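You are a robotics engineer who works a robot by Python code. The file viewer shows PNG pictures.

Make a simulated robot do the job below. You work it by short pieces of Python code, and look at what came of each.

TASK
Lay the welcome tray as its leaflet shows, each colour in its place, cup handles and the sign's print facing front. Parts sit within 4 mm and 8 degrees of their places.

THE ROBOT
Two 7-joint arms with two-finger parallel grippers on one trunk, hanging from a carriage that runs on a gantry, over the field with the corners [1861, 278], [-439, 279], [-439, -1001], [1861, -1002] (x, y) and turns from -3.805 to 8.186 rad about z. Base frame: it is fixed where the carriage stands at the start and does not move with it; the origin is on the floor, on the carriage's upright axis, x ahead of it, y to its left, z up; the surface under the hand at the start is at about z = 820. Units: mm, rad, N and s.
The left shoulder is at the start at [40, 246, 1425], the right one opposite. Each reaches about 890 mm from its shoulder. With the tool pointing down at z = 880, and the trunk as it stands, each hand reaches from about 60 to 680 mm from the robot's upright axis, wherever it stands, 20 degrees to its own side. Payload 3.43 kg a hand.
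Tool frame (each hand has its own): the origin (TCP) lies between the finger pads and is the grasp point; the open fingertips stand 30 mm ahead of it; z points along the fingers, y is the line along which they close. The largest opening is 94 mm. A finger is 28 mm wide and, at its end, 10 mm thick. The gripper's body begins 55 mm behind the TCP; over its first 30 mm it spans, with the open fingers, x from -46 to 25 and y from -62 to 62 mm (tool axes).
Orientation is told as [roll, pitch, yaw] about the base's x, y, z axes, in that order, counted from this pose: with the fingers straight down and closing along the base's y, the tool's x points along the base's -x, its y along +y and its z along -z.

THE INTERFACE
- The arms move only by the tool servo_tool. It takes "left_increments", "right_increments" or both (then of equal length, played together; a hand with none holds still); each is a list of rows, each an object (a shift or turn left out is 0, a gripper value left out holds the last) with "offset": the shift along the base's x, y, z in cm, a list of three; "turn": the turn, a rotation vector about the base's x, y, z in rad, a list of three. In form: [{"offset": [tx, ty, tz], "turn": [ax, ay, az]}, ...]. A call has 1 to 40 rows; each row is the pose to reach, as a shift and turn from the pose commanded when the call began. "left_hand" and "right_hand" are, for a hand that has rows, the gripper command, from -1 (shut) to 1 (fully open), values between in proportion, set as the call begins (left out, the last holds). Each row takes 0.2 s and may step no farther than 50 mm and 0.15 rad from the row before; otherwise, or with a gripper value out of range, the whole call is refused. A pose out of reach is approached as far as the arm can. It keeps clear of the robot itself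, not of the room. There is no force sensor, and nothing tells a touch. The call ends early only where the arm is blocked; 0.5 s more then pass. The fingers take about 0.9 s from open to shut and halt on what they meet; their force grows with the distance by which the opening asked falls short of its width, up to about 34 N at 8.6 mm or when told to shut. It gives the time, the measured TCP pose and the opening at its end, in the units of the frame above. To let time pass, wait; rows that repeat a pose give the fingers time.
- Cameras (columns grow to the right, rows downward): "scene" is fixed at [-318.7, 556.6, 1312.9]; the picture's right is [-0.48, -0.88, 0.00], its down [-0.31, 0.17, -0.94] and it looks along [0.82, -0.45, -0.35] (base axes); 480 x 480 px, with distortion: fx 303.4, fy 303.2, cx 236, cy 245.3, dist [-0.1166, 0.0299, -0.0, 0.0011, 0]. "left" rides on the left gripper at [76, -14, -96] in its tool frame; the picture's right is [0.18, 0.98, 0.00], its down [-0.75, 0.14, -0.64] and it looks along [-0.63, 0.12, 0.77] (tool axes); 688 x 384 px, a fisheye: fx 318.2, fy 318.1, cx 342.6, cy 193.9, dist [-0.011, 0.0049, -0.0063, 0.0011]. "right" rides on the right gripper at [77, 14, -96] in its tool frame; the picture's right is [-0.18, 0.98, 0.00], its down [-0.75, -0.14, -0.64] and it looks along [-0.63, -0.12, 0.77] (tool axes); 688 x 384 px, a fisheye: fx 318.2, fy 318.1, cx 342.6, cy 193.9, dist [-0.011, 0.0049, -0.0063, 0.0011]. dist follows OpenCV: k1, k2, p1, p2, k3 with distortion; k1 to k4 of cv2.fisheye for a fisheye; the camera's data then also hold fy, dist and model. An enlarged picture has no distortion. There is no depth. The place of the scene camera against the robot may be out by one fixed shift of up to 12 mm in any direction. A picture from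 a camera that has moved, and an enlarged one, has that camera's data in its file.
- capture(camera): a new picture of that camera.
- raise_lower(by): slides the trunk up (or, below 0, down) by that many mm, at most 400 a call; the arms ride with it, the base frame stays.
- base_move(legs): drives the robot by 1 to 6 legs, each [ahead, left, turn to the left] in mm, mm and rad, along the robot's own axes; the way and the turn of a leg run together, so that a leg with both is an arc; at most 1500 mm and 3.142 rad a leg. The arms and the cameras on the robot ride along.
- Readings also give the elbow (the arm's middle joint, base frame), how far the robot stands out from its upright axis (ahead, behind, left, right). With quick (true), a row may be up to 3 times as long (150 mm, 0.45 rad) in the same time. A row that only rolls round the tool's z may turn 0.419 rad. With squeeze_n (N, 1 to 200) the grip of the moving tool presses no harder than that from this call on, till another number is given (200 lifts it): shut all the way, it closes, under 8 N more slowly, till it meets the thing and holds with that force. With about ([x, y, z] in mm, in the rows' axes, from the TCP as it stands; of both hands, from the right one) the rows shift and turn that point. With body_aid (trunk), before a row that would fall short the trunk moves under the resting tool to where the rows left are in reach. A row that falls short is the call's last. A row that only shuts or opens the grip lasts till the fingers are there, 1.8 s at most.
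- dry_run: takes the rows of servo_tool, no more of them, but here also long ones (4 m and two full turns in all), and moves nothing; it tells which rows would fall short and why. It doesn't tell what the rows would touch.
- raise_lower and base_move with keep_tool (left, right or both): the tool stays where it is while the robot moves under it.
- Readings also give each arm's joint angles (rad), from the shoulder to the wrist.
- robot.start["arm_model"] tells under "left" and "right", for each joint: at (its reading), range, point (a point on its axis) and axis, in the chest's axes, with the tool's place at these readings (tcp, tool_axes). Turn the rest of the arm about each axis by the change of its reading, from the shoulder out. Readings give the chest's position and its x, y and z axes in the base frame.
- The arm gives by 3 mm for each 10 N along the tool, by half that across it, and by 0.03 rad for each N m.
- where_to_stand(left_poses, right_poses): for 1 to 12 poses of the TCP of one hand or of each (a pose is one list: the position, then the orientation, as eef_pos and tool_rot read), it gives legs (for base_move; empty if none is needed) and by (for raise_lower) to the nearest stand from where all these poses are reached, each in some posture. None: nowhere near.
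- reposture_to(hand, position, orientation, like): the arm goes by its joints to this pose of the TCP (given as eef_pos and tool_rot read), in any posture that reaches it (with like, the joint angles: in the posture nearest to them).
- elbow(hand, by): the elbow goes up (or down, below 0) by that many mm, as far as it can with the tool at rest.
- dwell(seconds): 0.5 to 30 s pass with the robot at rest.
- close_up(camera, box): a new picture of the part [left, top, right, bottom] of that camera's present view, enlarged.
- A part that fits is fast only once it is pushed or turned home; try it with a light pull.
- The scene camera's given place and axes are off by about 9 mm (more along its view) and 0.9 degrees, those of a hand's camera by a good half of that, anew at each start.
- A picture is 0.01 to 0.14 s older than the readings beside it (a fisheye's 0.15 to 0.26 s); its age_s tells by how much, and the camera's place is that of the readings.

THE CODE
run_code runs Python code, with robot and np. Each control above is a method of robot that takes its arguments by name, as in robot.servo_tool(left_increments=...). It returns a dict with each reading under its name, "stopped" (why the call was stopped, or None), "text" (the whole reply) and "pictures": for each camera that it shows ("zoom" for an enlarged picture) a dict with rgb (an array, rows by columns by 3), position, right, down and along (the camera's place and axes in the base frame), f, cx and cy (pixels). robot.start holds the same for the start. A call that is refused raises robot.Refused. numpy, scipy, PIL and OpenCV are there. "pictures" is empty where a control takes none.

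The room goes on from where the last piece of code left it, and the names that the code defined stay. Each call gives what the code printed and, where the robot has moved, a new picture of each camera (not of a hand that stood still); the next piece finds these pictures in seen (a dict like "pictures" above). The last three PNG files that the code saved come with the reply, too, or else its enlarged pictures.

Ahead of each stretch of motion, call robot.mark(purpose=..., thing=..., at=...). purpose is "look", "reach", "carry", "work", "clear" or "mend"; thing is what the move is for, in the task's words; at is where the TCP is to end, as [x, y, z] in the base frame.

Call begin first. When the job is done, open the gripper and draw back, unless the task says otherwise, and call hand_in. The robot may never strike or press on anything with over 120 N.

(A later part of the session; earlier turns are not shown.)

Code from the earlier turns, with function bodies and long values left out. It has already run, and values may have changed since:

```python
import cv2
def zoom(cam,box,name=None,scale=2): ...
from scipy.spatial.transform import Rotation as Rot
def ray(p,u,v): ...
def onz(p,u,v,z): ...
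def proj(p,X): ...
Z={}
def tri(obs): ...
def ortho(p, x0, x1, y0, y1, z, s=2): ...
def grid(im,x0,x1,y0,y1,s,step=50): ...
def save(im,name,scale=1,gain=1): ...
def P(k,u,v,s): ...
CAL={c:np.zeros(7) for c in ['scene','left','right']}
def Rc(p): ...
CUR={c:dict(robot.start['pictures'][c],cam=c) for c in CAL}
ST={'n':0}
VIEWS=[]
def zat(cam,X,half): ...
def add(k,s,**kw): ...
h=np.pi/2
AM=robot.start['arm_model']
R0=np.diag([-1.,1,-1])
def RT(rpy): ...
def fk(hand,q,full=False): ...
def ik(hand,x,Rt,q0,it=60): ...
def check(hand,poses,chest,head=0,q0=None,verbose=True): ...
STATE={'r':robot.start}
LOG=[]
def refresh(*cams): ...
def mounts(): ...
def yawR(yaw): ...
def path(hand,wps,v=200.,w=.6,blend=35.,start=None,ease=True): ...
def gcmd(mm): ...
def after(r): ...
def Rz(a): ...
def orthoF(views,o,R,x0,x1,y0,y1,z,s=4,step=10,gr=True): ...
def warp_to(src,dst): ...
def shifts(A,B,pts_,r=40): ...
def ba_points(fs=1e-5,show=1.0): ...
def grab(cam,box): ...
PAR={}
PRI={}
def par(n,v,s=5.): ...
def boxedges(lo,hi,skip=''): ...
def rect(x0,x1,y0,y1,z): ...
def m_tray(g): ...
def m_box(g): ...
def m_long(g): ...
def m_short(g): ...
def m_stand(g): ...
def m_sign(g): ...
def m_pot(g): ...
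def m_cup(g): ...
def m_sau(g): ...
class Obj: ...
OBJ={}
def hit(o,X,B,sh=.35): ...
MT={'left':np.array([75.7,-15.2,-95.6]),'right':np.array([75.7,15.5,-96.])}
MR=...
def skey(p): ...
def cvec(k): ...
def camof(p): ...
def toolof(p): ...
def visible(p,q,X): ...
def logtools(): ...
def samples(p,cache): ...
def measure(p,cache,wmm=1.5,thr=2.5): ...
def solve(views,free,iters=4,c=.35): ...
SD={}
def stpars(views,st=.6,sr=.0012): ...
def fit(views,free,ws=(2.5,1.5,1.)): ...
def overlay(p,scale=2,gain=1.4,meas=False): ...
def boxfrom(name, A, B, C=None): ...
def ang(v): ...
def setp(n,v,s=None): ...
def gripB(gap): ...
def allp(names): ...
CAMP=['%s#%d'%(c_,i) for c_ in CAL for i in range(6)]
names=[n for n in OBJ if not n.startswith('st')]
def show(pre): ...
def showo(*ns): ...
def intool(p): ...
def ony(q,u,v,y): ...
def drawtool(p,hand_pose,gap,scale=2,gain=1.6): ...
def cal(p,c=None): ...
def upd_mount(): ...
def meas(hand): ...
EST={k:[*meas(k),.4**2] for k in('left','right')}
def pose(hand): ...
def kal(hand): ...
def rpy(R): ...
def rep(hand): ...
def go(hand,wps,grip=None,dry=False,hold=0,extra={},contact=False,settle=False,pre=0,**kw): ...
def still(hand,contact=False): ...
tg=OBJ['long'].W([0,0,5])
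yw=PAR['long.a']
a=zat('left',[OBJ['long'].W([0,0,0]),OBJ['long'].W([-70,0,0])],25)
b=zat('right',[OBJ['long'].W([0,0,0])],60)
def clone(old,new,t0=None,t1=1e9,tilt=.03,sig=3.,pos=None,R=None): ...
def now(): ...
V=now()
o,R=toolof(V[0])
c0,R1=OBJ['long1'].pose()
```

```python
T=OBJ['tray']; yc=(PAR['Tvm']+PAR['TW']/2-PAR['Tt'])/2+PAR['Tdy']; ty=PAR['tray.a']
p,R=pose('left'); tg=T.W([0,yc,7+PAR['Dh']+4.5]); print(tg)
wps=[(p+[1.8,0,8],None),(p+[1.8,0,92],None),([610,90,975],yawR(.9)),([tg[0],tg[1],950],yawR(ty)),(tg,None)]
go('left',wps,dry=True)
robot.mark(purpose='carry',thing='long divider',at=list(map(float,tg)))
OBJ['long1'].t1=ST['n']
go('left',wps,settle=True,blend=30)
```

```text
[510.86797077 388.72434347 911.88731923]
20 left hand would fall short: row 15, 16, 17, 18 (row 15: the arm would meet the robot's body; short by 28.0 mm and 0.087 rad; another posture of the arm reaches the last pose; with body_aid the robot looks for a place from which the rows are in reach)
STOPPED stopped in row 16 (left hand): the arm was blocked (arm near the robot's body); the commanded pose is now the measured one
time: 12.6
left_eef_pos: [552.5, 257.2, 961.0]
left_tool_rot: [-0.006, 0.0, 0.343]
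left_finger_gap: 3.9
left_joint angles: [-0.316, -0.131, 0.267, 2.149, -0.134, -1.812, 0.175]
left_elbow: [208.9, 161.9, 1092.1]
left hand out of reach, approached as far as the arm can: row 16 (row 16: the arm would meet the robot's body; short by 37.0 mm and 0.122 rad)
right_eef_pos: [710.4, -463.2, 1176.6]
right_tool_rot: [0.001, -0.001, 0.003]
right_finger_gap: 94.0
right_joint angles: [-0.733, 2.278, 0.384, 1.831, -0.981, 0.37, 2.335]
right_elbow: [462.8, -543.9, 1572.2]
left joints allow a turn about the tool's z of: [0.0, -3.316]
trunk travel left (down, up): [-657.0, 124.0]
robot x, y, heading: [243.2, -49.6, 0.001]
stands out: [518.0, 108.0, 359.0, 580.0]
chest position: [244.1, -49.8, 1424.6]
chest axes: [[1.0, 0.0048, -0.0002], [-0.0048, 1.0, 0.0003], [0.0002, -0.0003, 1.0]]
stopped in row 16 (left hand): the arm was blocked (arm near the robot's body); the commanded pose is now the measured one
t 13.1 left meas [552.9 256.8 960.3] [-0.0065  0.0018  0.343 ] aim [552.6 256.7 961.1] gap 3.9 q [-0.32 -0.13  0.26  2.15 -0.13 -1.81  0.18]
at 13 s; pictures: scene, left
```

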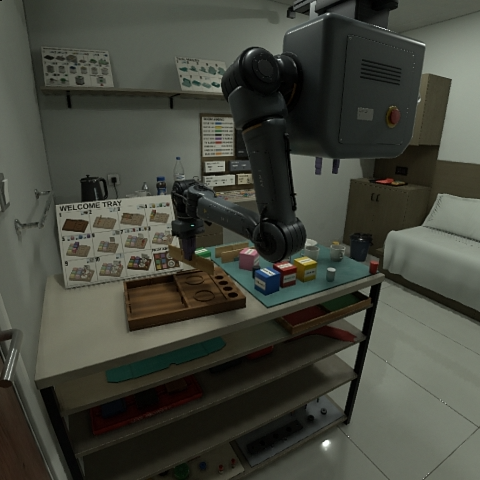

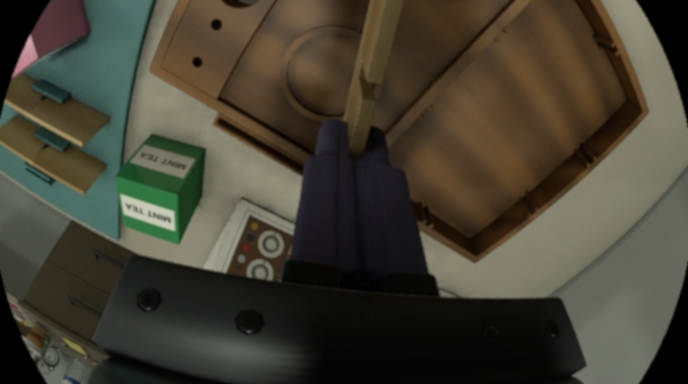

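```python
_go=go
def ok_dry(hand,wps,start=None,**kw):
    rows=path(hand,wps,**{k:v for k,v in kw.items() if k in('v','w','blend','ease')}); t=robot.dry_run(**{hand+'_increments':rows})['text']
    return 'every row is in reach' in t,t
def go(hand,wps,force=False,**kw):
    if wps and not kw.get('dry') and not force:
        ok,t=ok_dry(hand,wps,**kw)
        if not ok: raise RuntimeError(t)
    return _go(hand,wps,**kw)
for X,hf in [([510,400,850],110),([560,200,850],70),([720,60,860],120),([600,380,850],50)]: zat('left',X,hf)
CH=np.array([244.4,-49.8,1425.]); HD=.0047
def manifold(hand,P_,q0=None,ch=None,hd=None):
    ch=CH if ch is None else np.array(ch); Rb=Rz(HD if hd is None else hd); x=Rb.T@(np.array(P_[:3])-ch); Rt=Rb.T@(RT(P_[3:]) if len(P_)==6 else P_[3])
    lo,hi=np.array(AM[hand]['range']).T; q,e,_,_=ik(hand,x,Rt,STATE['r'][hand+'_joint angles'] if q0 is None else q0); out=[]
    if e>2: return out
    for sg in(-1,1):
        qq=q.copy(); prev=None; L=[]
        for k in range(80):
            p,R,ps,ax=fk(hand,qq,True); J=np.vstack([np.cross(ax,p-ps).T,200*ax.T]); n=np.linalg.svd(J)[2][-1]
            if prev is None: n*=sg*np.sign(n[1])
            else: n*=np.sign(n@prev)
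            prev=n; qq=qq+.1*n
            for _ in range(3):
                p,R,ps,ax=fk(hand,qq,True); J=np.vstack([np.cross(ax,p-ps).T,200*ax.T]); qq=qq+np.linalg.pinv(J)@np.r_[x-p,200*Rot.from_matrix(Rt@R.T).as_rotvec()]
            if (qq<lo).any() or (qq>hi).any(): break
            L.append((qq.copy(),Rb@ps[3]+ch))
        out+=L[::-1] if sg<0 else L
    return out
p,R=pose('left')
for P_ in [[*p,0,0,.343],[511,389,912,0,0,ty],[511,389,880,0,0,ty],[473,370,900,0,0,ty+h],[473,370,900,0,0,ty-h],[440,435,895,0,0,ty]]:
    m=manifold('left',P_); print(np.round(P_,2))
    for q,e in m[::max(1,len(m)//6)]+m[-1:]: print('   ',np.round(q,2),np.round(e))
```

```text
[552.61 256.67 961.1    0.     0.     0.34]
    [-0.16 -0.38  0.59  2.12 -0.83 -1.86  0.49] [ 259.   88. 1104.]
    [-0.25 -0.27  0.44  2.14 -0.52 -1.83  0.36] [ 230.  119. 1098.]
    [-0.31 -0.15  0.29  2.15 -0.21 -1.82  0.22] [ 211.  155. 1095.]
    [-0.34  0.01  0.12  2.15  0.2  -1.82  0.04] [ 200.  202. 1095.]
    [-0.33  0.14 -0.01  2.14  0.52 -1.83 -0.11] [ 202.  243. 1098.]
    [-0.3   0.28 -0.15  2.12  0.84 -1.86 -0.24] [ 215.  285. 1104.]
    [-0.24  0.42 -0.31  2.09  1.14 -1.92 -0.36] [ 237.  327. 1114.]
    [-0.14  0.57 -0.49  2.06  1.42 -1.99 -0.45] [ 268.  367. 1131.]
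    [-0.14  0.57 -0.49  2.06  1.42 -1.99 -0.45] [ 268.  367. 1131.]
[511.  389.  912.    0.    0.   -0.1]
    [ 0.2  -0.3   1.31  1.85 -1.44 -1.85  0.02] [ 359.  125. 1101.]
    [ 0.01 -0.28  1.07  1.91 -1.   -1.75 -0.21] [ 303.  128. 1092.]
    [-0.12 -0.25  0.88  1.95 -0.53 -1.7  -0.49] [ 264.  136. 1091.]
    [-0.22 -0.17  0.67  1.97  0.03 -1.69 -0.83] [ 233.  157. 1091.]
    [-0.27 -0.07  0.5   1.95  0.51 -1.7  -1.12] [ 220.  186. 1091.]
    [-0.28  0.06  0.33  1.91  0.99 -1.75 -1.4 ] [ 219.  228. 1092.]
    [-0.27  0.25  0.14  1.84  1.46 -1.85 -1.64] [ 226.  285. 1102.]
    [-0.27  0.25  0.14  1.84  1.46 -1.85 -1.64] [ 226.  285. 1102.]
[511.  389.  880.    0.    0.   -0.1]
    [ 0.03 -0.19  1.1   1.74 -1.42 -1.68  0.21] [ 308.  161. 1088.]
    [-0.08 -0.2   0.96  1.82 -0.97 -1.63 -0.12] [ 273.  154. 1088.]
    [-0.16 -0.21  0.82  1.86 -0.5  -1.61 -0.45] [ 249.  150. 1090.]
    [-0.22 -0.17  0.66  1.88  0.05 -1.6  -0.84] [ 234.  157. 1091.]
    [-0.23 -0.12  0.53  1.86  0.53 -1.61 -1.18] [ 232.  172. 1090.]
    [-0.21 -0.04  0.41  1.81  1.   -1.63 -1.52] [ 240.  196. 1088.]
    [-0.18  0.07  0.29  1.73  1.46 -1.69 -1.85] [ 253.  230. 1088.]
    [-0.18  0.07  0.29  1.73  1.46 -1.69 -1.85] [ 253.  230. 1088.]
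[473.   370.   900.     0.     0.     1.47]
    [ 0.09 -0.36  1.3   1.92 -1.43 -1.75  1.58] [ 321.  105. 1099.]
    [-0.09 -0.35  1.08  1.98 -0.98 -1.67  1.33] [ 269.  105. 1098.]
    [-0.22 -0.33  0.89  2.02 -0.51 -1.64  1.04] [ 232.  110. 1100.]
    [-0.3  -0.27  0.71  2.03 -0.03 -1.63  0.75] [ 207.  124. 1101.]
    [-0.35 -0.17  0.51  2.02  0.53 -1.64  0.4 ] [ 192.  154. 1100.]
    [-0.36 -0.04  0.36  1.98  1.01 -1.67  0.1 ] [ 191.  193. 1097.]
    [-0.35  0.1   0.22  1.93  1.4  -1.75 -0.11] [ 195.  238. 1099.]
[473.   370.   900.     0.     0.    -1.68]
    [ 0.09 -0.36  1.3   1.92 -1.44 -1.75 -1.56] [ 322.  105. 1100.]
    [-0.06 -0.35  1.11  1.97 -1.06 -1.68 -1.76] [ 276.  105. 1097.]
    [-0.2  -0.33  0.92  2.01 -0.59 -1.64 -2.05] [ 238.  109. 1100.]
    [-0.28 -0.3   0.77  2.03 -0.2  -1.63 -2.29] [ 214.  118. 1101.]
    [-0.33 -0.24  0.62  2.03  0.2  -1.63 -2.54] [ 199.  135. 1101.]
    [-0.36 -0.15  0.49  2.01  0.6  -1.64 -2.79] [ 191.  160. 1100.]
    [-0.36 -0.07  0.39  1.99  0.92 -1.67 -2.99] [ 191.  185. 1098.]
[440.  435.  895.    0.    0.   -0.1]
    [ 0.15 -0.25  1.49  1.84 -1.39 -1.75 -0.21] [ 338.  144. 1093.]
    [ 0.01 -0.28  1.3   1.9  -0.93 -1.67 -0.49] [ 294.  131. 1091.]
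    [-0.1  -0.29  1.12  1.94 -0.46 -1.64 -0.79] [ 263.  126. 1093.]
    [-0.19 -0.26  0.93  1.95  0.09 -1.63 -1.16] [ 237.  135. 1094.]
    [-0.24 -0.18  0.77  1.93  0.57 -1.65 -1.47] [ 224.  156. 1092.]
    [-0.27 -0.07  0.62  1.89  1.05 -1.68 -1.78] [ 218.  190. 1091.]
    [-0.29  0.06  0.49  1.83  1.44 -1.76 -2.  ] [ 213.  232. 1094.]
at 13 s; pictures: 118_zoom.png, 119_zoom.png, 120_zoom.png
```

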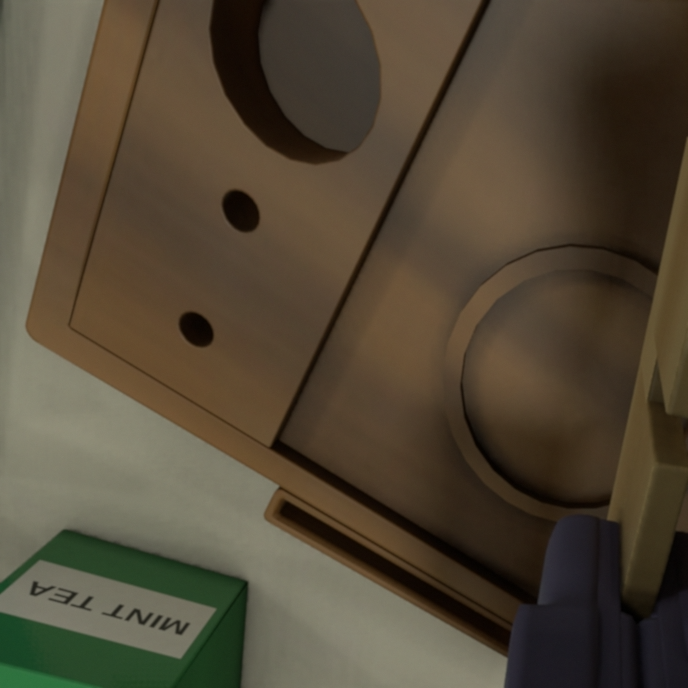

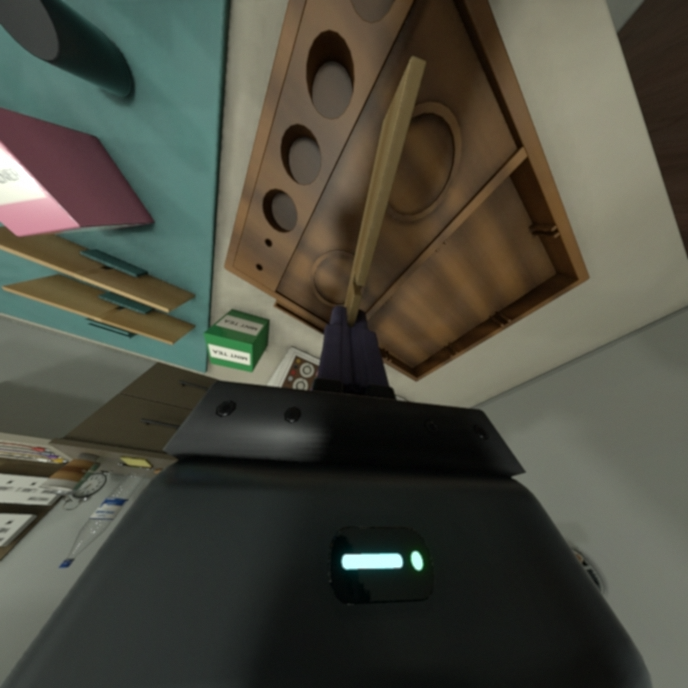

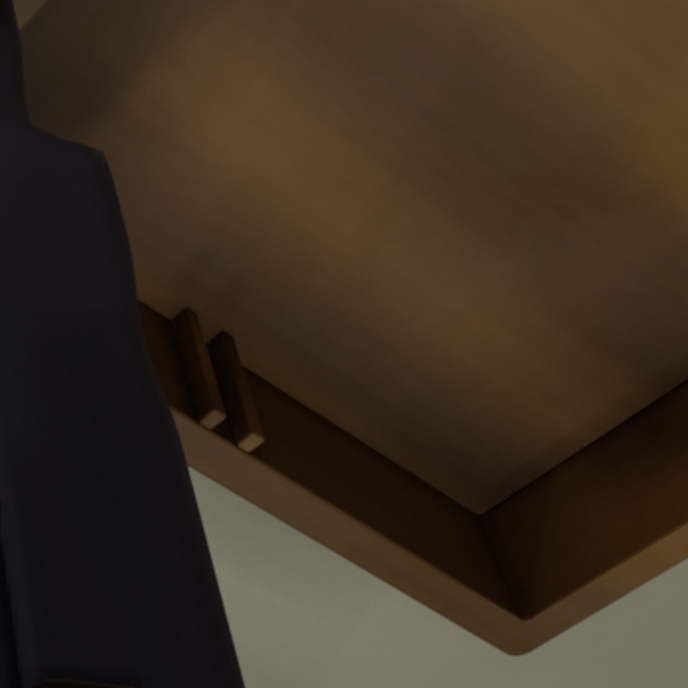

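```python
Lp=[[511,389,912,0,0,ty],[511,389,880,0,0,ty],[742,-20,877,0,0,h],[742,-20,960,0,0,h],[473,370,880,0,0,ty+h],[432,-127,900,0,0,0],[432,-127,990,0,0,0],[576,-131,900,0,0,-.38],[576,-131,990,0,0,-.38],[419,42,900,0,0,1.68],[419,42,980,0,0,1.68],[600,3,900,0,0,-2.5],[440,435,895,0,0,ty],[440,435,980,0,0,ty],[590,420,895,0,0,ty]]
for ch in([235,85,1425],[215,110,1425]):
  print(ch)
  for P_ in Lp:
    m=manifold('left',P_,ch=ch)
    g=[q for q,e in m if q[1]>0 and abs(q[4])<1.3]
    print(np.round(P_,2),len(m),len(g),np.round(g[0],2) if g else '',np.round(g[-1],2) if g else '')
```

```text
[235, 85, 1425]
[511.  389.  912.    0.    0.   -0.1] 34 11 [-0.44  0.01  0.06  2.08  0.44 -1.65 -0.59] [-0.34  0.26 -0.23  2.02  1.23 -1.74 -1.03]
[511.  389.  880.    0.    0.   -0.1] 36 7 [-0.39  0.    0.    1.97  0.78 -1.57 -0.89] [-0.32  0.08 -0.11  1.91  1.25 -1.61 -1.23]
[742.   -20.   877.     0.     0.     1.57] 0 0  
[742.   -20.   960.     0.     0.     1.57] 0 0  
[473.   370.   880.     0.     0.     1.47] 37 5 [-0.49  0.01 -0.08  2.03  0.97 -1.53  0.57] [-0.43  0.05 -0.15  2.    1.28 -1.55  0.34]
[ 432 -127  900    0    0    0] 36 0  
[ 432 -127  990    0    0    0] 27 0  
[ 576.   -131.    900.      0.      0.     -0.38] 0 0  
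[ 576.   -131.    990.      0.      0.     -0.38] 0 0  
[419.    42.   900.     0.     0.     1.68] 22 20 [-0.13  0.15 -1.    1.87 -0.31 -1.67  2.99] [ 0.17  0.14 -1.54  1.76  1.26 -1.76  1.96]
[419.    42.   980.     0.     0.     1.68] 19 19 [-0.22  0.06 -0.91  2.06 -0.42 -1.9   2.98] [ 0.38  0.19 -1.66  2.01  1.06 -1.99  2.32]
[600.    3.  900.    0.    0.   -2.5] 40 0  
[440.  435.  895.    0.    0.   -0.1] 30 0  
[440.  435.  980.    0.    0.   -0.1] 21 9 [-0.62  0.03  0.19  2.36  0.62 -1.8  -0.85] [-0.6   0.41 -0.09  2.33  1.24 -1.87 -1.01]
[590.  420.  895.    0.    0.   -0.1] 36 12 [-0.19  0.01  0.14  1.83  0.4  -1.66 -0.65] [-0.09  0.17 -0.12  1.73  1.27 -1.74 -1.23]
[215, 110, 1425]
[511.  389.  912.    0.    0.   -0.1] 36 13 [-0.4   0.02  0.02  2.06  0.27 -1.66 -0.39] [-0.27  0.29 -0.34  1.98  1.23 -1.75 -0.92]
[511.  389.  880.    0.    0.   -0.1] 36 12 [-0.38  0.    0.    1.96  0.4  -1.58 -0.51] [-0.27  0.12 -0.23  1.88  1.26 -1.63 -1.12]
[742.   -20.   877.     0.     0.     1.57] 0 0  
[742.   -20.   960.     0.     0.     1.57] 0 0  
[473.   370.   880.     0.     0.     1.47] 37 13 [-0.51  0.01 -0.05  2.04  0.36 -1.54  1.15] [-0.37  0.12 -0.28  1.96  1.3  -1.58  0.47]
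[ 432 -127  900    0    0    0] 18 0  
[ 432 -127  990    0    0    0] 16 0  
[ 576.   -131.    900.      0.      0.     -0.38] 0 0  
[ 576.   -131.    990.      0.      0.     -0.38] 0 0  
[419.    42.   900.     0.     0.     1.68] 22 20 [-0.08  0.07 -1.    1.78 -0.3  -1.67  2.97] [ 0.18  0.05 -1.49  1.66  1.27 -1.76  1.89]
[419.    42.   980.     0.     0.     1.68] 19 17 [-0.13  0.02 -0.96  1.97 -0.29 -1.9   2.91] [ 0.37  0.11 -1.59  1.92  1.04 -2.    2.26]
[600.    3.  900.    0.    0.   -2.5] 64 0  
[440.  435.  895.    0.    0.   -0.1] 36 4 [-0.5   0.    0.03  2.08  1.05 -1.59 -1.18] [-0.46  0.07 -0.04  2.05  1.28 -1.62 -1.32]
[440.  435.  980.    0.    0.   -0.1] 23 12 [-0.58  0.01  0.15  2.36  0.41 -1.8  -0.64] [-0.51  0.51 -0.25  2.32  1.26 -1.88 -0.87]
[590.  420.  895.    0.    0.   -0.1] 36 14 [-0.15  0.01  0.11  1.8   0.25 -1.66 -0.46] [-0.03  0.17 -0.2   1.69  1.26 -1.74 -1.16]
at 13 s; pictures: none, as the robot has not moved
```

```python
def fkv(hand,Q):
    m=AM[hand]; N=len(Q); R=np.tile(np.eye(3),(N,1,1)); t=np.zeros((N,3))
    for i in range(7):
        a=np.array(m['axis'][i]); a=a/np.linalg.norm(a); p=np.array(m['point'][i])
        Ri=Rot.from_rotvec(a[None]*(Q[:,i]-m['at'][i])[:,None]).as_matrix()
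        t=np.einsum('nij,nj->ni',R,p-Ri@p)+t; R=R@Ri
    return R@np.array(m['tcp'])+t,R@np.array(m['tool_axes']).T
def cloud(hand,N=1500000):
    lo,hi=np.array(AM[hand]['range']).T; rng=np.random.default_rng(0); Q=rng.uniform(lo+.08,hi-.08,(N,7)); Q[:,4]=0; Q[:,5]=0; Q[:,6]=0
    _,Ra=fkv(hand,Q); f=Ra[:,:,2]; Q2=Q.copy(); Q2[:,5]=h; _,Rb=fkv(hand,Q2); e1=Rb[:,:,2]; Q2[:,4]=h; _,Rb=fkv(hand,Q2); e2=Rb[:,:,2]
    a,b,c_=-e1[:,2],-e2[:,2],-f[:,2]; j6=np.arccos(np.clip(c_,-1,1)); j5=np.arctan2(b,a); fl=np.abs(j5)>h
    j5=np.where(fl,j5-np.sign(j5)*np.pi,j5); j6=np.where(fl,-j6,j6); Q[:,4]=j5; Q[:,5]=j6
    ok=(np.abs(j5)<1.35)&(np.abs(j6)<1.95)&(Q[:,1]>np.where(Q[:,0]>.45,-.3,-.05)); Q=Q[ok]; X,R=fkv(hand,Q); ok=R[:,2,2]<-.998
    return Q[ok],X[ok]
Qc,Xc=cloud('left'); print(len(Qc))
import matplotlib; matplotlib.use('Agg'); import matplotlib.pyplot as plt
fig,axs=plt.subplots(2,4,figsize=(18,9))
for j,dz in enumerate([-550,-450,-350,-250]):
    for i,fam in enumerate([Qc[:,1]<1.3,Qc[:,1]>=1.3]):
        k=fam&(np.abs(Xc[:,2]-dz)<12)&(Xc[:,0]>-100); ax=axs[i,j]; ax.scatter(-Xc[k,1],Xc[k,0],s=2,c=Qc[k,5],vmin=-2,vmax=2,cmap='coolwarm'); ax.set_xlim(-800,500); ax.set_ylim(-100,800); ax.set_aspect(1); ax.grid(); ax.set_title('dz %d fam %d'%(dz,i))
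plt.tight_layout(); plt.savefig('a.png',dpi=80)
```

```text
5963
Traceback (most recent call last):
  File "code32", line 17, in <module>
    import matplotlib; matplotlib.use('Agg'); import matplotlib.pyplot as plt
    ^^^^^^^^^^^^^^^^^
ModuleNotFoundError: No module named 'matplotlib'
at 13 s; pictures: none, as the robot has not moved
```

```python
def cloud(hand,N=1500000):
    lo,hi=np.array(AM[hand]['range']).T; rng=np.random.default_rng(0); Q=rng.uniform(lo+.08,hi-.08,(N,7)); Q[:,4:]=0
    f=fkv(hand,Q)[1][:,:,2]; Q2=Q.copy(); Q2[:,5]=h; e1=fkv(hand,Q2)[1][:,:,2]; Q2[:,5]=0; Q2[:,4]=h; g=fkv(hand,Q2)[1][:,:,2]
    a,b,c_=-f[:,2],-g[:,2],-e1[:,2]; j5=np.arctan(b/a); j6=np.arctan2(c_,a*np.cos(j5)+b*np.sin(j5)); Q[:,4]=j5; Q[:,5]=j6
    ok=(np.abs(j5)<1.35)&(np.abs(j6)<1.95)&(Q[:,1]>np.where(Q[:,0]>.45,-.3,-.05)); Q=Q[ok]; X,R=fkv(hand,Q); ok=R[:,2,2]<-.998
    return Q[ok],X[ok]
Qc,Xc=cloud('left'); print(len(Qc))
rowsI=[]
for fam in [Qc[:,1]<1.3,Qc[:,1]>=1.3]:
    rr=[]
    for dz in [-650,-550,-450,-350,-250]:
        im=np.full((300,400,3),255,'uint8'); k=fam&(np.abs(Xc[:,2]-dz)<12)
        for gx in range(-400,801,200): cv2.line(im,(int((800-gx)/3.2),0),(int((800-gx)/3.2),300),(200,200,200)); cv2.putText(im,str(gx),(int((800-gx)/3.2),295),0,.35,(0,0,0))
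        for gy in range(0,801,200): cv2.line(im,(0,int((800-gy)/3.2)),(400,int((800-gy)/3.2)),(200,200,200)); cv2.putText(im,str(gy),(0,int((800-gy)/3.2)+10),0,.35,(0,0,0))
        for x,q in zip(Xc[k],Qc[k]): cv2.circle(im,(int((800-x[1])/3.2),int((800-x[0])/3.2)),1,(int(128+q[5]*63),0,int(128-q[5]*63)),-1)
        cv2.putText(im,'dz %d'%dz,(300,15),0,.5,(0,100,0)); rr.append(im)
    rowsI.append(np.hstack(rr))
save(np.vstack(rowsI),'a.png')
```

```text
564736
at 13 s; pictures: a.png
```

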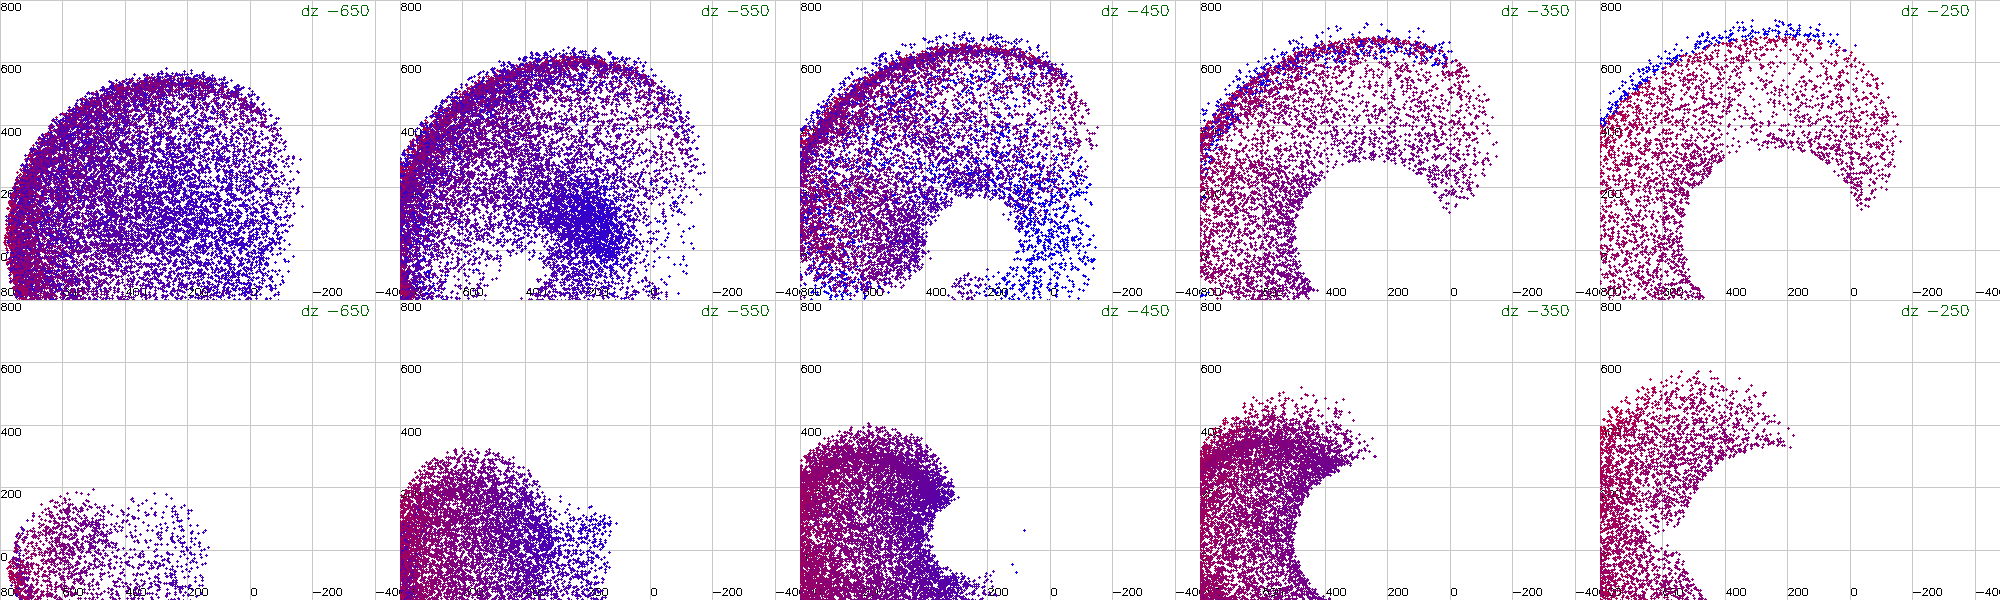

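```python
p,R=pose('left')
for nm,wps,kw in [('direct',[(tg,yawR(ty))],{}),('slow',[(tg,yawR(ty))],dict(v=60,w=.2)),('low first',[([p[0],p[1]+20,925],None),(tg,yawR(ty))],{}),('fwd',[([590,330,930],None),([570,400,920],yawR(ty)),(tg,None)],{}),('to bottom',[(tg,yawR(ty)),(tg-[0,0,33],None)],dict(v=60,w=.2))]:
    print(nm,ok_dry('left',wps,**kw)[1])
print(robot.where_to_stand(left_poses=[[511,389,912,0,0,ty],[511,389,880,0,0,ty],[511,389,960,0,0,ty]])['text'])
```

```text
direct every row is in reach
slow every row is in reach
low first every row is in reach
fwd every row is in reach
to bottom every row is in reach
legs: []
by: 0.0
at 13 s; pictures: scene
```

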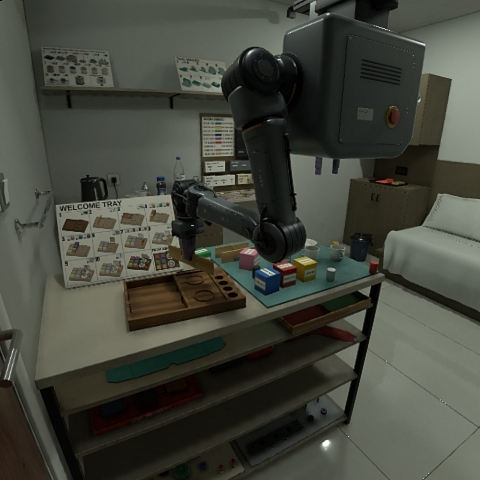

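```python
robot.mark(purpose='carry',thing='long divider',at=list(map(float,tg)))
go('left',[([tg[0]+2,tg[1]-8,932],yawR(ty)),(tg,None)],v=150,w=.5,settle=True)
def heldpose(hand,rel,tool=None):
    o,R=pose(hand) if tool is None else tool; return o+R@rel[0],R@rel[1]
def relpose(name,tool):
    o,R=tool; c0,R1=OBJ[name].pose(); return R.T@(c0-o),R.T@R1
rel=(np.array([-.96,0,4.54]),R0.copy())
c0,R1=heldpose('left',rel); clone('long1','long2',pos=c0,R=R1)
L_=OBJ['long2']
zat('left',[L_.W([-30,0,0]),L_.W([-60,0,-45])],30); grab('left',[200,0,520,140]); zat('left',[T.W([100,160,0]),T.W([0,160,0])],25); zat('left',[T.W([100,-130,0]),T.W([20,-20,0])],25); zat('left',[T.W([110,yc,-10])],40)
zat('scene',[L_.W([-111,0,-45])],45); zat('scene',[L_.W([111,0,-45])],45); zat('scene',[T.W([0,80,0])],130)
V=now(); print(fit(V,stpars(V)+L_.pp,ws=(2.5,1.5,.8))); showo('long2')
print(np.round(cvec(skey(V[0])),4))
def intray(name,pts_):
    o,R=T.pose(); return (OBJ[name].W(pts_)-o)@R
print(intray('long2',[[-PAR['LL']/2,0,-PAR['Dh']],[PAR['LL']/2,0,-PAR['Dh']],[0,0,0]]),yc)
save(overlay(V[1],1.5),'a.png'); save(np.hstack([overlay(V[-3],1.5,2),overlay(V[-2],1.5,2)]),'b.png')
```

```text
t 15.6 left meas [511.8 388.9 911. ] [ 0.0019  0.0041 -0.0976] aim [511.7 389.1 911. ] gap 3.9 q [-0.2  -0.21  0.74  1.97 -0.19 -1.69 -0.68]
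(4249, 0.108)
long2 [512.95 386.48 902.79] yaw -0.0953 r -0.0017 p -0.0011 sd [0.1, 0.05, 0.14]
[-2.4039 -0.3777  0.6175 -0.0014 -0.0011  0.0003]
[[-108.77665611   79.75989676    2.28594637]
 [ 113.48798402   81.84726711    2.52275055]
 [   2.30615133   80.88212919   48.18457848]] 82.90038396972675
at 16 s; pictures: scene, left, a.png, b.png
```

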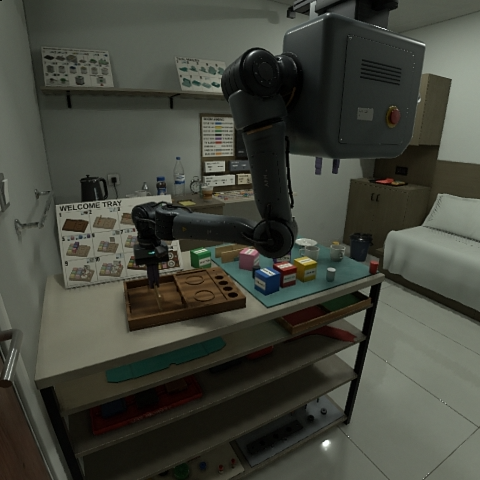

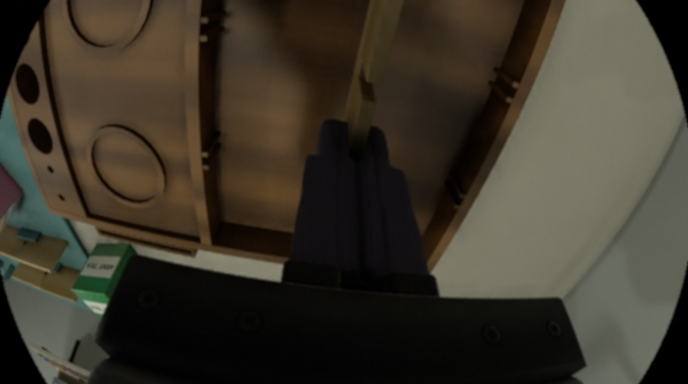

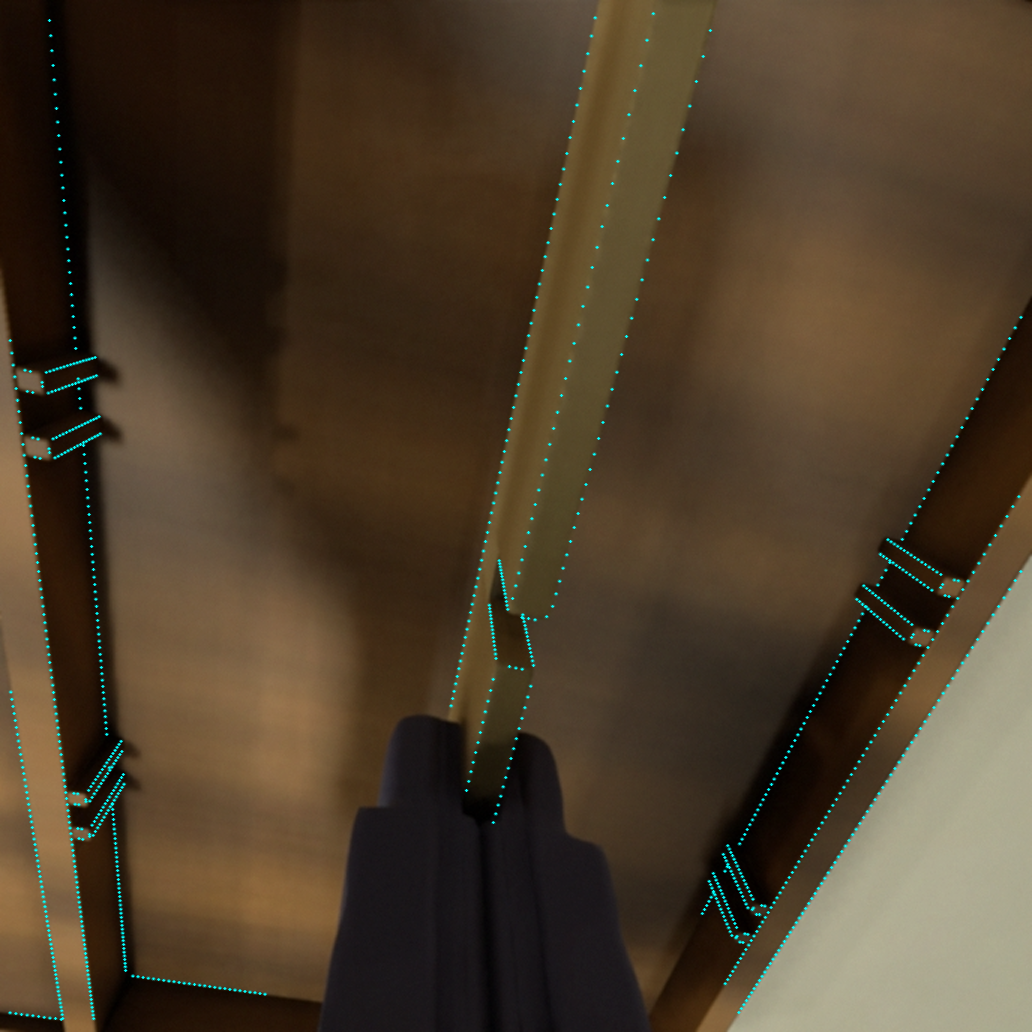

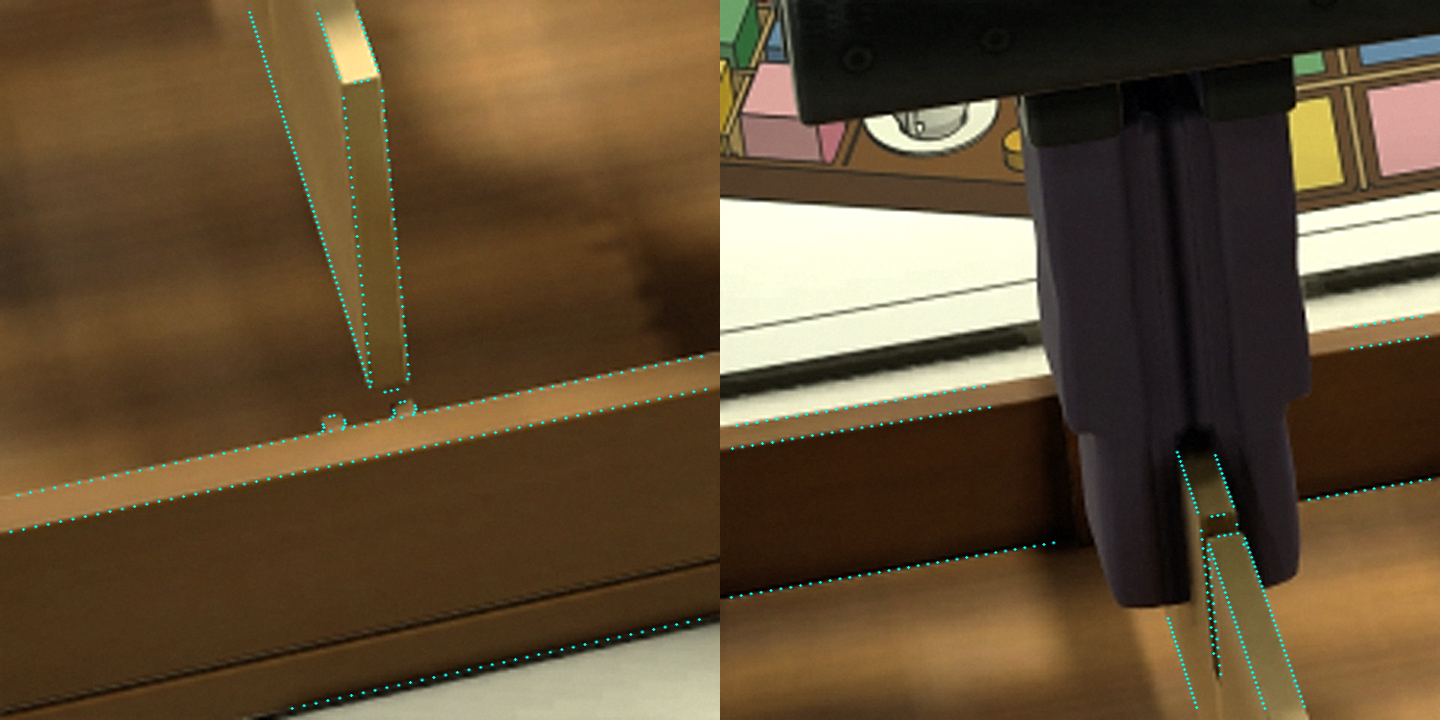

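```python
print(sorted({skey(p) for p in VIEWS}))
stc=[p['st'] for p in VIEWS if p['cam']=='left' and 6<p['st']<ST['n']][0]
rel=relpose('long2',toolof(V[0])); print(rel[0])
c0,R1=heldpose('left',rel,toolof([p for p in VIEWS if p['st']==stc][0])); e=Rot.from_matrix(R1).as_euler('xyz'); Obj('long1b',m_long,c0,e[2],stc,stc,.02,3)
def gfit(ws=(1.5,.8),views=None):
    views=VIEWS if views is None else views; upd_mount()
    names=[n for n in OBJ if len(OBJ[n].eid)]
    r=fit(views,CAMP+stpars(views)+allp(names),ws=ws); print(r)
    for k in CAL: print(k,np.round(cvec(k),4),np.round([SD[k+'#%d'%i] for i in range(3)],2))
gfit((2,1.2,.8))
for k in sorted({skey(p) for p in VIEWS if p['cam']!='scene'}): print(k,np.round(cvec(k),4))
for pre in 'TBLSD': show(pre)
showo('tray','long2','sh1','sh2')
yc=(PAR['Tvm']+PAR['TW']/2-PAR['Tt'])/2+PAR['Tdy']; ty=PAR['tray.a']
print(intray('long2',[[-PAR['LL']/2,0,-PAR['Dh']],[PAR['LL']/2,0,-PAR['Dh']],[0,0,0]]),yc)
rel=relpose('long2',toolof(V[0])); print(rel[0],np.round(rel[1],4))
```

```text
['left@0', 'left@10', 'left@3', 'left@6', 'left@8', 'right@0', 'right@3', 'right@6', 'scene@0', 'scene@10', 'scene@3', 'scene@6']
[-1.13117453 -0.49668122  7.66381021]
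(55009, 0.107)
scene [ 1.55   -5.1009  4.7898 -0.0011 -0.0045 -0.0085] [1.94 0.31 1.76]
left [-2.7807 -2.4851 10.6111  0.0055  0.0016 -0.0049] [0.64 0.4  0.6 ]
right [-5.223  -2.1714  2.6708  0.0045 -0.0034  0.0035] [1.11 1.02 1.05]
left@0 [ 1.0354  0.1662 -0.3548  0.0002  0.0005  0.0001]
left@10 [-0.9539 -0.2258  0.4128 -0.0012 -0.0006  0.0005]
left@3 [ 0.262   0.4102 -0.1315 -0.      0.0002  0.0003]
left@6 [-0.4812 -0.226  -0.151   0.0015 -0.0008 -0.0002]
left@8 [ 0.0977 -0.1604  0.2627 -0.0004  0.0006 -0.0009]
right@0 [ 0.3872 -0.0555  0.2974  0.0007 -0.0002  0.0005]
right@3 [-0.2433 -0.1819 -0.3301 -0.0008 -0.0001 -0.0003]
right@6 [-0.2191  0.2061  0.0423  0.0002  0.0003 -0.0002]
TD=239.98 TW=339.99 Tt=7.98 TH=34.79 Tzf=-25.73 Tvm=3.99 Tvb=-113.87 Tzs=-6.15 Thy=-137.84 Ts1=94.90 Ts2=65.93 Tp1=35.89 Tp2=-6.10 Tp3=-48.10 Tp4=-89.80 Trs=3.59 Trp=15.59 Tr1=55.96 Tr2=-56.04 Try=-57.87 Trz=-1.86 Tri=28.61 Tro=32.83 Tsw=6.24 Trt=2.76 Trl=3.87 Trbz=-0.22 Tdy=-0.0078 Tsx=37.53 Tgx=124.52 Tgy=-61.34 Tgz=0.24 Tgw=3.76 Tgl=94.30 Tgt=3.13
Bx=59.47 By=57.40 Bh=65.26 Blx=24.10 Bly=51.42 Blz=0.45
LL=222.54 Lnx=37.57
SL=156.41
Dt=4.79 Dh=45.84 Dn=6.14
tray [502.04 307.19 854.63] yaw -0.1052 r 0.0000 p 0.0000 sd [0.57, 0.63, 0.2]
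long2 [512.85 387.47 902.82] yaw -0.0963 r -0.0015 p -0.0002 sd [0.61, 0.65, 0.25]
sh1 [681.58   3.18 872.55] yaw 1.5716 r -0.0003 p 0.0008 sd [0.55, 0.52, 0.21]
sh2 [741.6    3.13 872.57] yaw 1.5718 r -0.0017 p -0.0003 sd [0.53, 0.49, 0.21]
[[-108.93462208   79.91568372    2.32902744]
 [ 113.60115319   81.8843401     2.37998931]
 [   2.32217964   80.9664145    48.19833587]] 82.99103912518055
[-1.02070606 -0.57881256  7.63620273] [[-1.      0.0018  0.0023]
 [ 0.0018  1.      0.0029]
 [-0.0023  0.0029 -1.    ]]
at 16 s; pictures: none, as the robot has not moved
```

```python
def delta(name,pos,Rt):
    c0,R1=OBJ[name].pose(); return c0,np.array(pos)-c0,Rt@R1.T
def shifted(hand,name,pos,Rt,rot=1.):
    c0,dt,dR=delta(name,pos,Rt); dR=Rot.from_rotvec(Rot.from_matrix(dR).as_rotvec()*rot).as_matrix(); p,R=pose(hand)
    return c0+dt+dR@(p-c0),dR@R
HELD={}
def track(hand,shots,ws=(2,1.2,.7),quiet=False):
    """new pose of the held thing from pictures at this rest"""
    name,rel=HELD[hand]; c0,R1=heldpose(hand,rel,meas(hand)); new=name.split('~')[0]+'~%d'%ST['n']
    o=clone(name,new,pos=c0,R=R1,t1=ST['n']) if new!=name else OBJ[name]
    shots(o); V=now(); r=fit(V,stpars(V)+o.pp,ws=ws)
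    tl=toolof([p for p in V if p['cam']==hand][0]); rel2=relpose(new,tl); HELD[hand]=(new,rel2)
    if not quiet: print(r,'in hand',np.round(rel2[0],2),'slip',np.round(rel2[0]-rel[0],2),np.round(Rot.from_matrix(rel2[1]@rel[1].T).as_rotvec(),4),'stn',np.round(cvec('%s@%d'%(hand,ST['n']))[:3],2))
    return o,V
HELD['left']=('long2',rel); OBJ['long2'].t1=ST['n']
def shots_long(L_):
    zat('left',[L_.W([-30,0,0]),L_.W([-60,0,-45])],30); grab('left',[200,0,520,140]); zat('left',[T.W([100,160,0]),T.W([0,160,0])],25); zat('left',[T.W([100,-130,0]),T.W([20,-20,0])],25)
    zat('scene',[L_.W([-111,0,-40])],45); zat('scene',[T.W([0,80,0])],130)
robot.mark(purpose='carry',thing='long divider',at=[510.7,389.7,882])
go('left',[shifted('left','long2',T.W([0,yc,PAR['Dh']+1.5]),Rz(ty))],settle=True)
o,V=track('left',shots_long)
print(intray(o.name,[[-PAR['LL']/2,0,-PAR['Dh']],[PAR['LL']/2,0,-PAR['Dh']],[0,0,0]]),yc)
save(np.hstack([overlay(V[-2],1.5,2),overlay(V[0],720/688,2)]),'b.png')
```

```text
t 16.6 left meas [508.3 390.3 909.4] [ 0.0026  0.0035 -0.1117] aim [509.  390.9 909.8] gap 3.9 q [-0.19 -0.21  0.75  1.97 -0.2  -1.68 -0.7 ]
(3700, 0.09) in hand [-1.   -0.63  7.66] slip [ 0.02 -0.05  0.03] [-0.0001  0.0007  0.0011] stn [0.28 0.21 0.66]
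[[-112.04683434   83.48313303    1.27719065]
 [ 110.49305055   82.05721516    1.15119682]
 [  -0.75067389   82.81120592   47.0580448 ]] 82.99103912518055
at 17 s; pictures: scene, b.png
```

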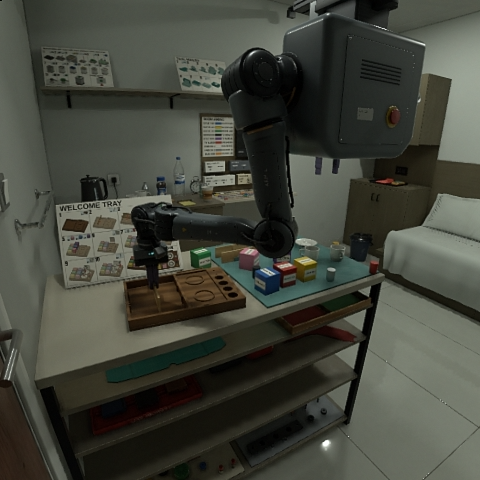

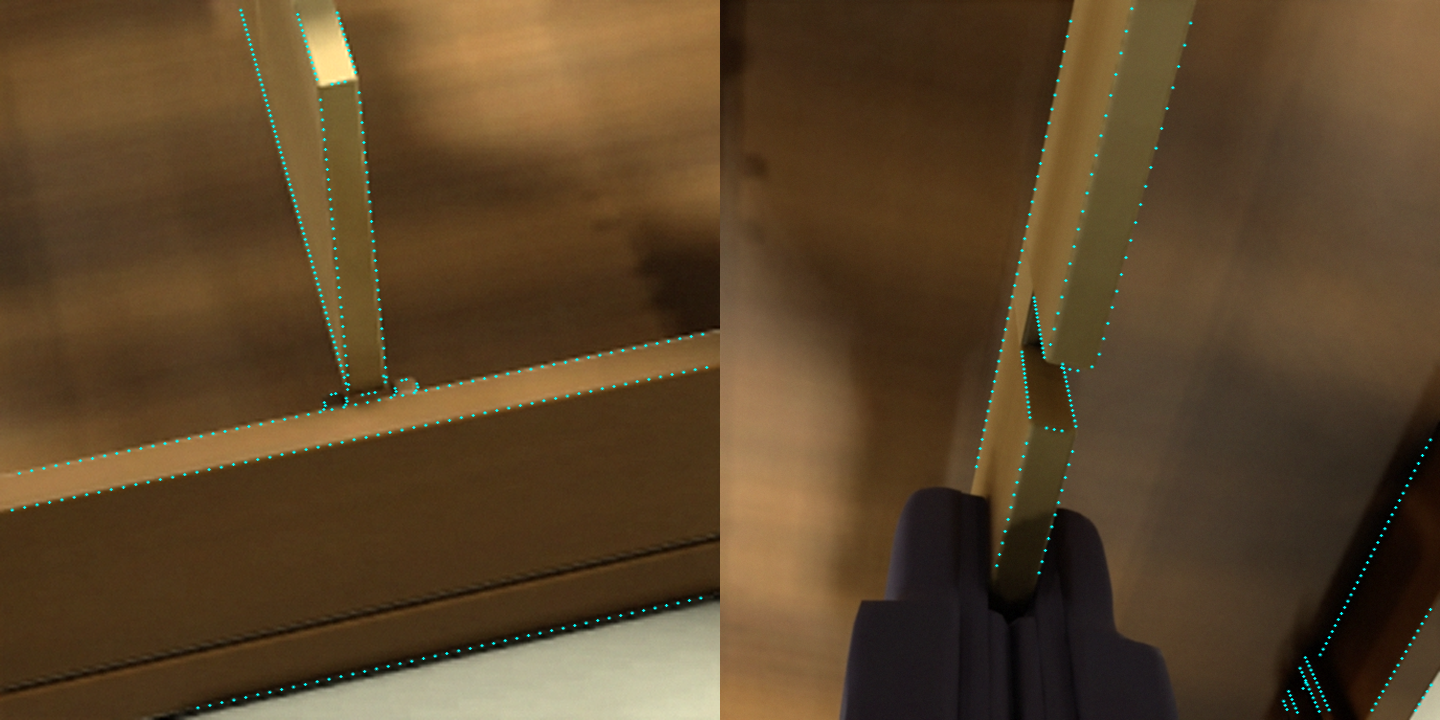

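```python
go('left',[shifted('left',o.name,T.W([0,yc,PAR['Dh']+1.0]),Rz(ty))],settle=True)
o,V=track('left',shots_long)
print(intray(o.name,[[-PAR['LL']/2,0,-PAR['Dh']],[PAR['LL']/2,0,-PAR['Dh']],[0,0,0]]),yc)
```

```text
t 17.8 left meas [509.  390.8 911.3] [ 0.0018  0.0026 -0.1036] aim [509.5 390.9 910.1] gap 3.9 q [-0.19 -0.21  0.75  1.97 -0.2  -1.69 -0.69]
(3863, 0.092) in hand [-1.08 -0.59  7.73] slip [-0.08  0.04  0.07] [ 0.0004  0.0002 -0.0002] stn [ 0.52 -0.56  1.02]
[[-111.56792836   83.40118774    2.06660783]
 [ 110.97580365   83.91921304    1.80493793]
 [  -0.2423445    83.74004858   47.7795488 ]] 82.99103912518055
at 18 s; pictures: scene, 168_zoom.png, 169_zoom.png, 170_zoom.png
```

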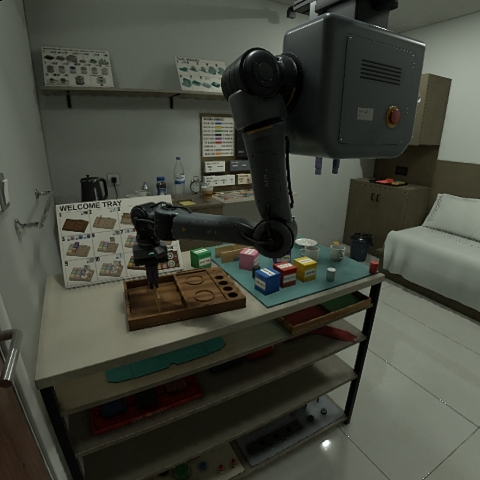

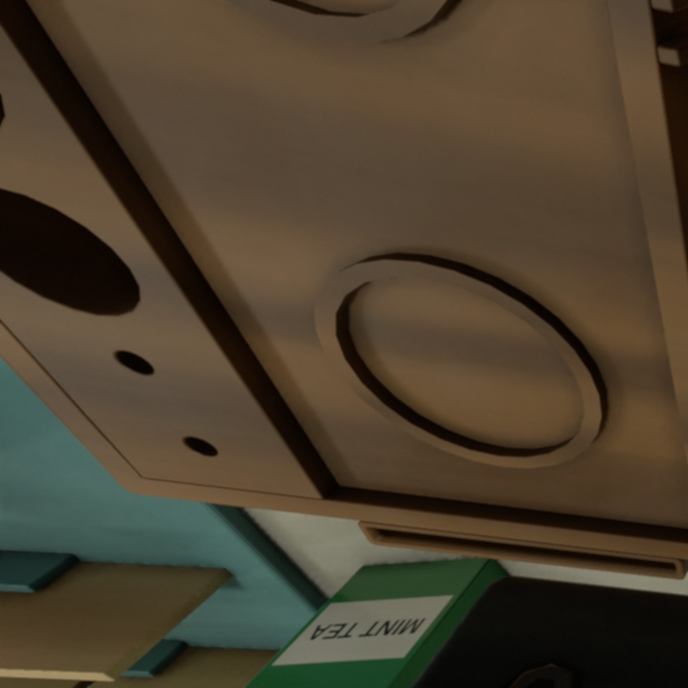

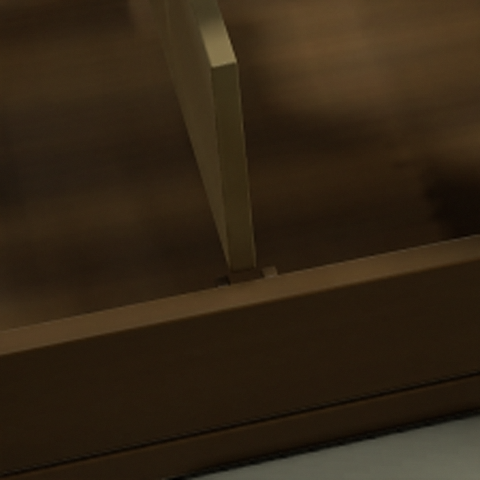

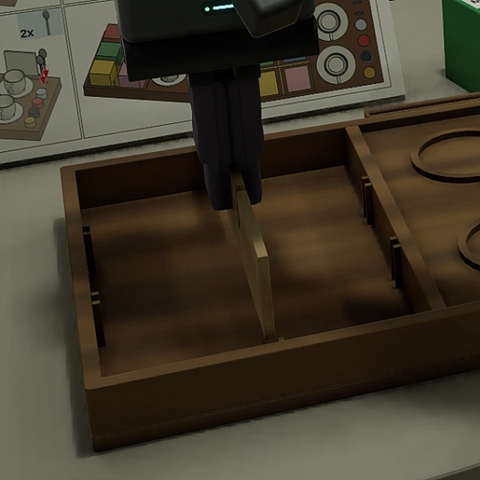

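```python
p,R=pose('left')
robot.mark(purpose='work',thing='long divider',at=[509.5,390.5,882])
go('left',[(p+Rz(ty)@[0.05,-.45,-6.5],Rz(-.0026)@R)],v=20,settle=True,contact=True)
o,V=track('left',shots_long,ws=(3,2,1.2,.7))
print(intray(o.name,[[-PAR['LL']/2,0,-PAR['Dh']],[PAR['LL']/2,0,-PAR['Dh']],[0,0,0]]),yc)
save(np.hstack([overlay(V[-2],1.5,2),overlay(V[-1],1.5,2)]),'b.png')
```

```text
t 19.0 left meas [510.5 390.2 905.6] [ 0.0013  0.0106 -0.1088] aim [509.5 390.4 903.6] gap 3.9 q [-0.2  -0.2   0.74  1.95 -0.2  -1.68 -0.68]
(3675, 0.091) in hand [-1.15 -0.64  7.51] slip [-0.07 -0.05 -0.23] [ 0.0004  0.0143 -0.0019] stn [-0.43  0.18  0.82]
[[-111.08184309   82.28442358   -0.02410535]
 [ 111.40349352   82.31984908   -5.15472146]
 [   1.21770241   82.42389561   43.24211763]] 82.99103912518055
at 19 s; pictures: scene, left, b.png
```

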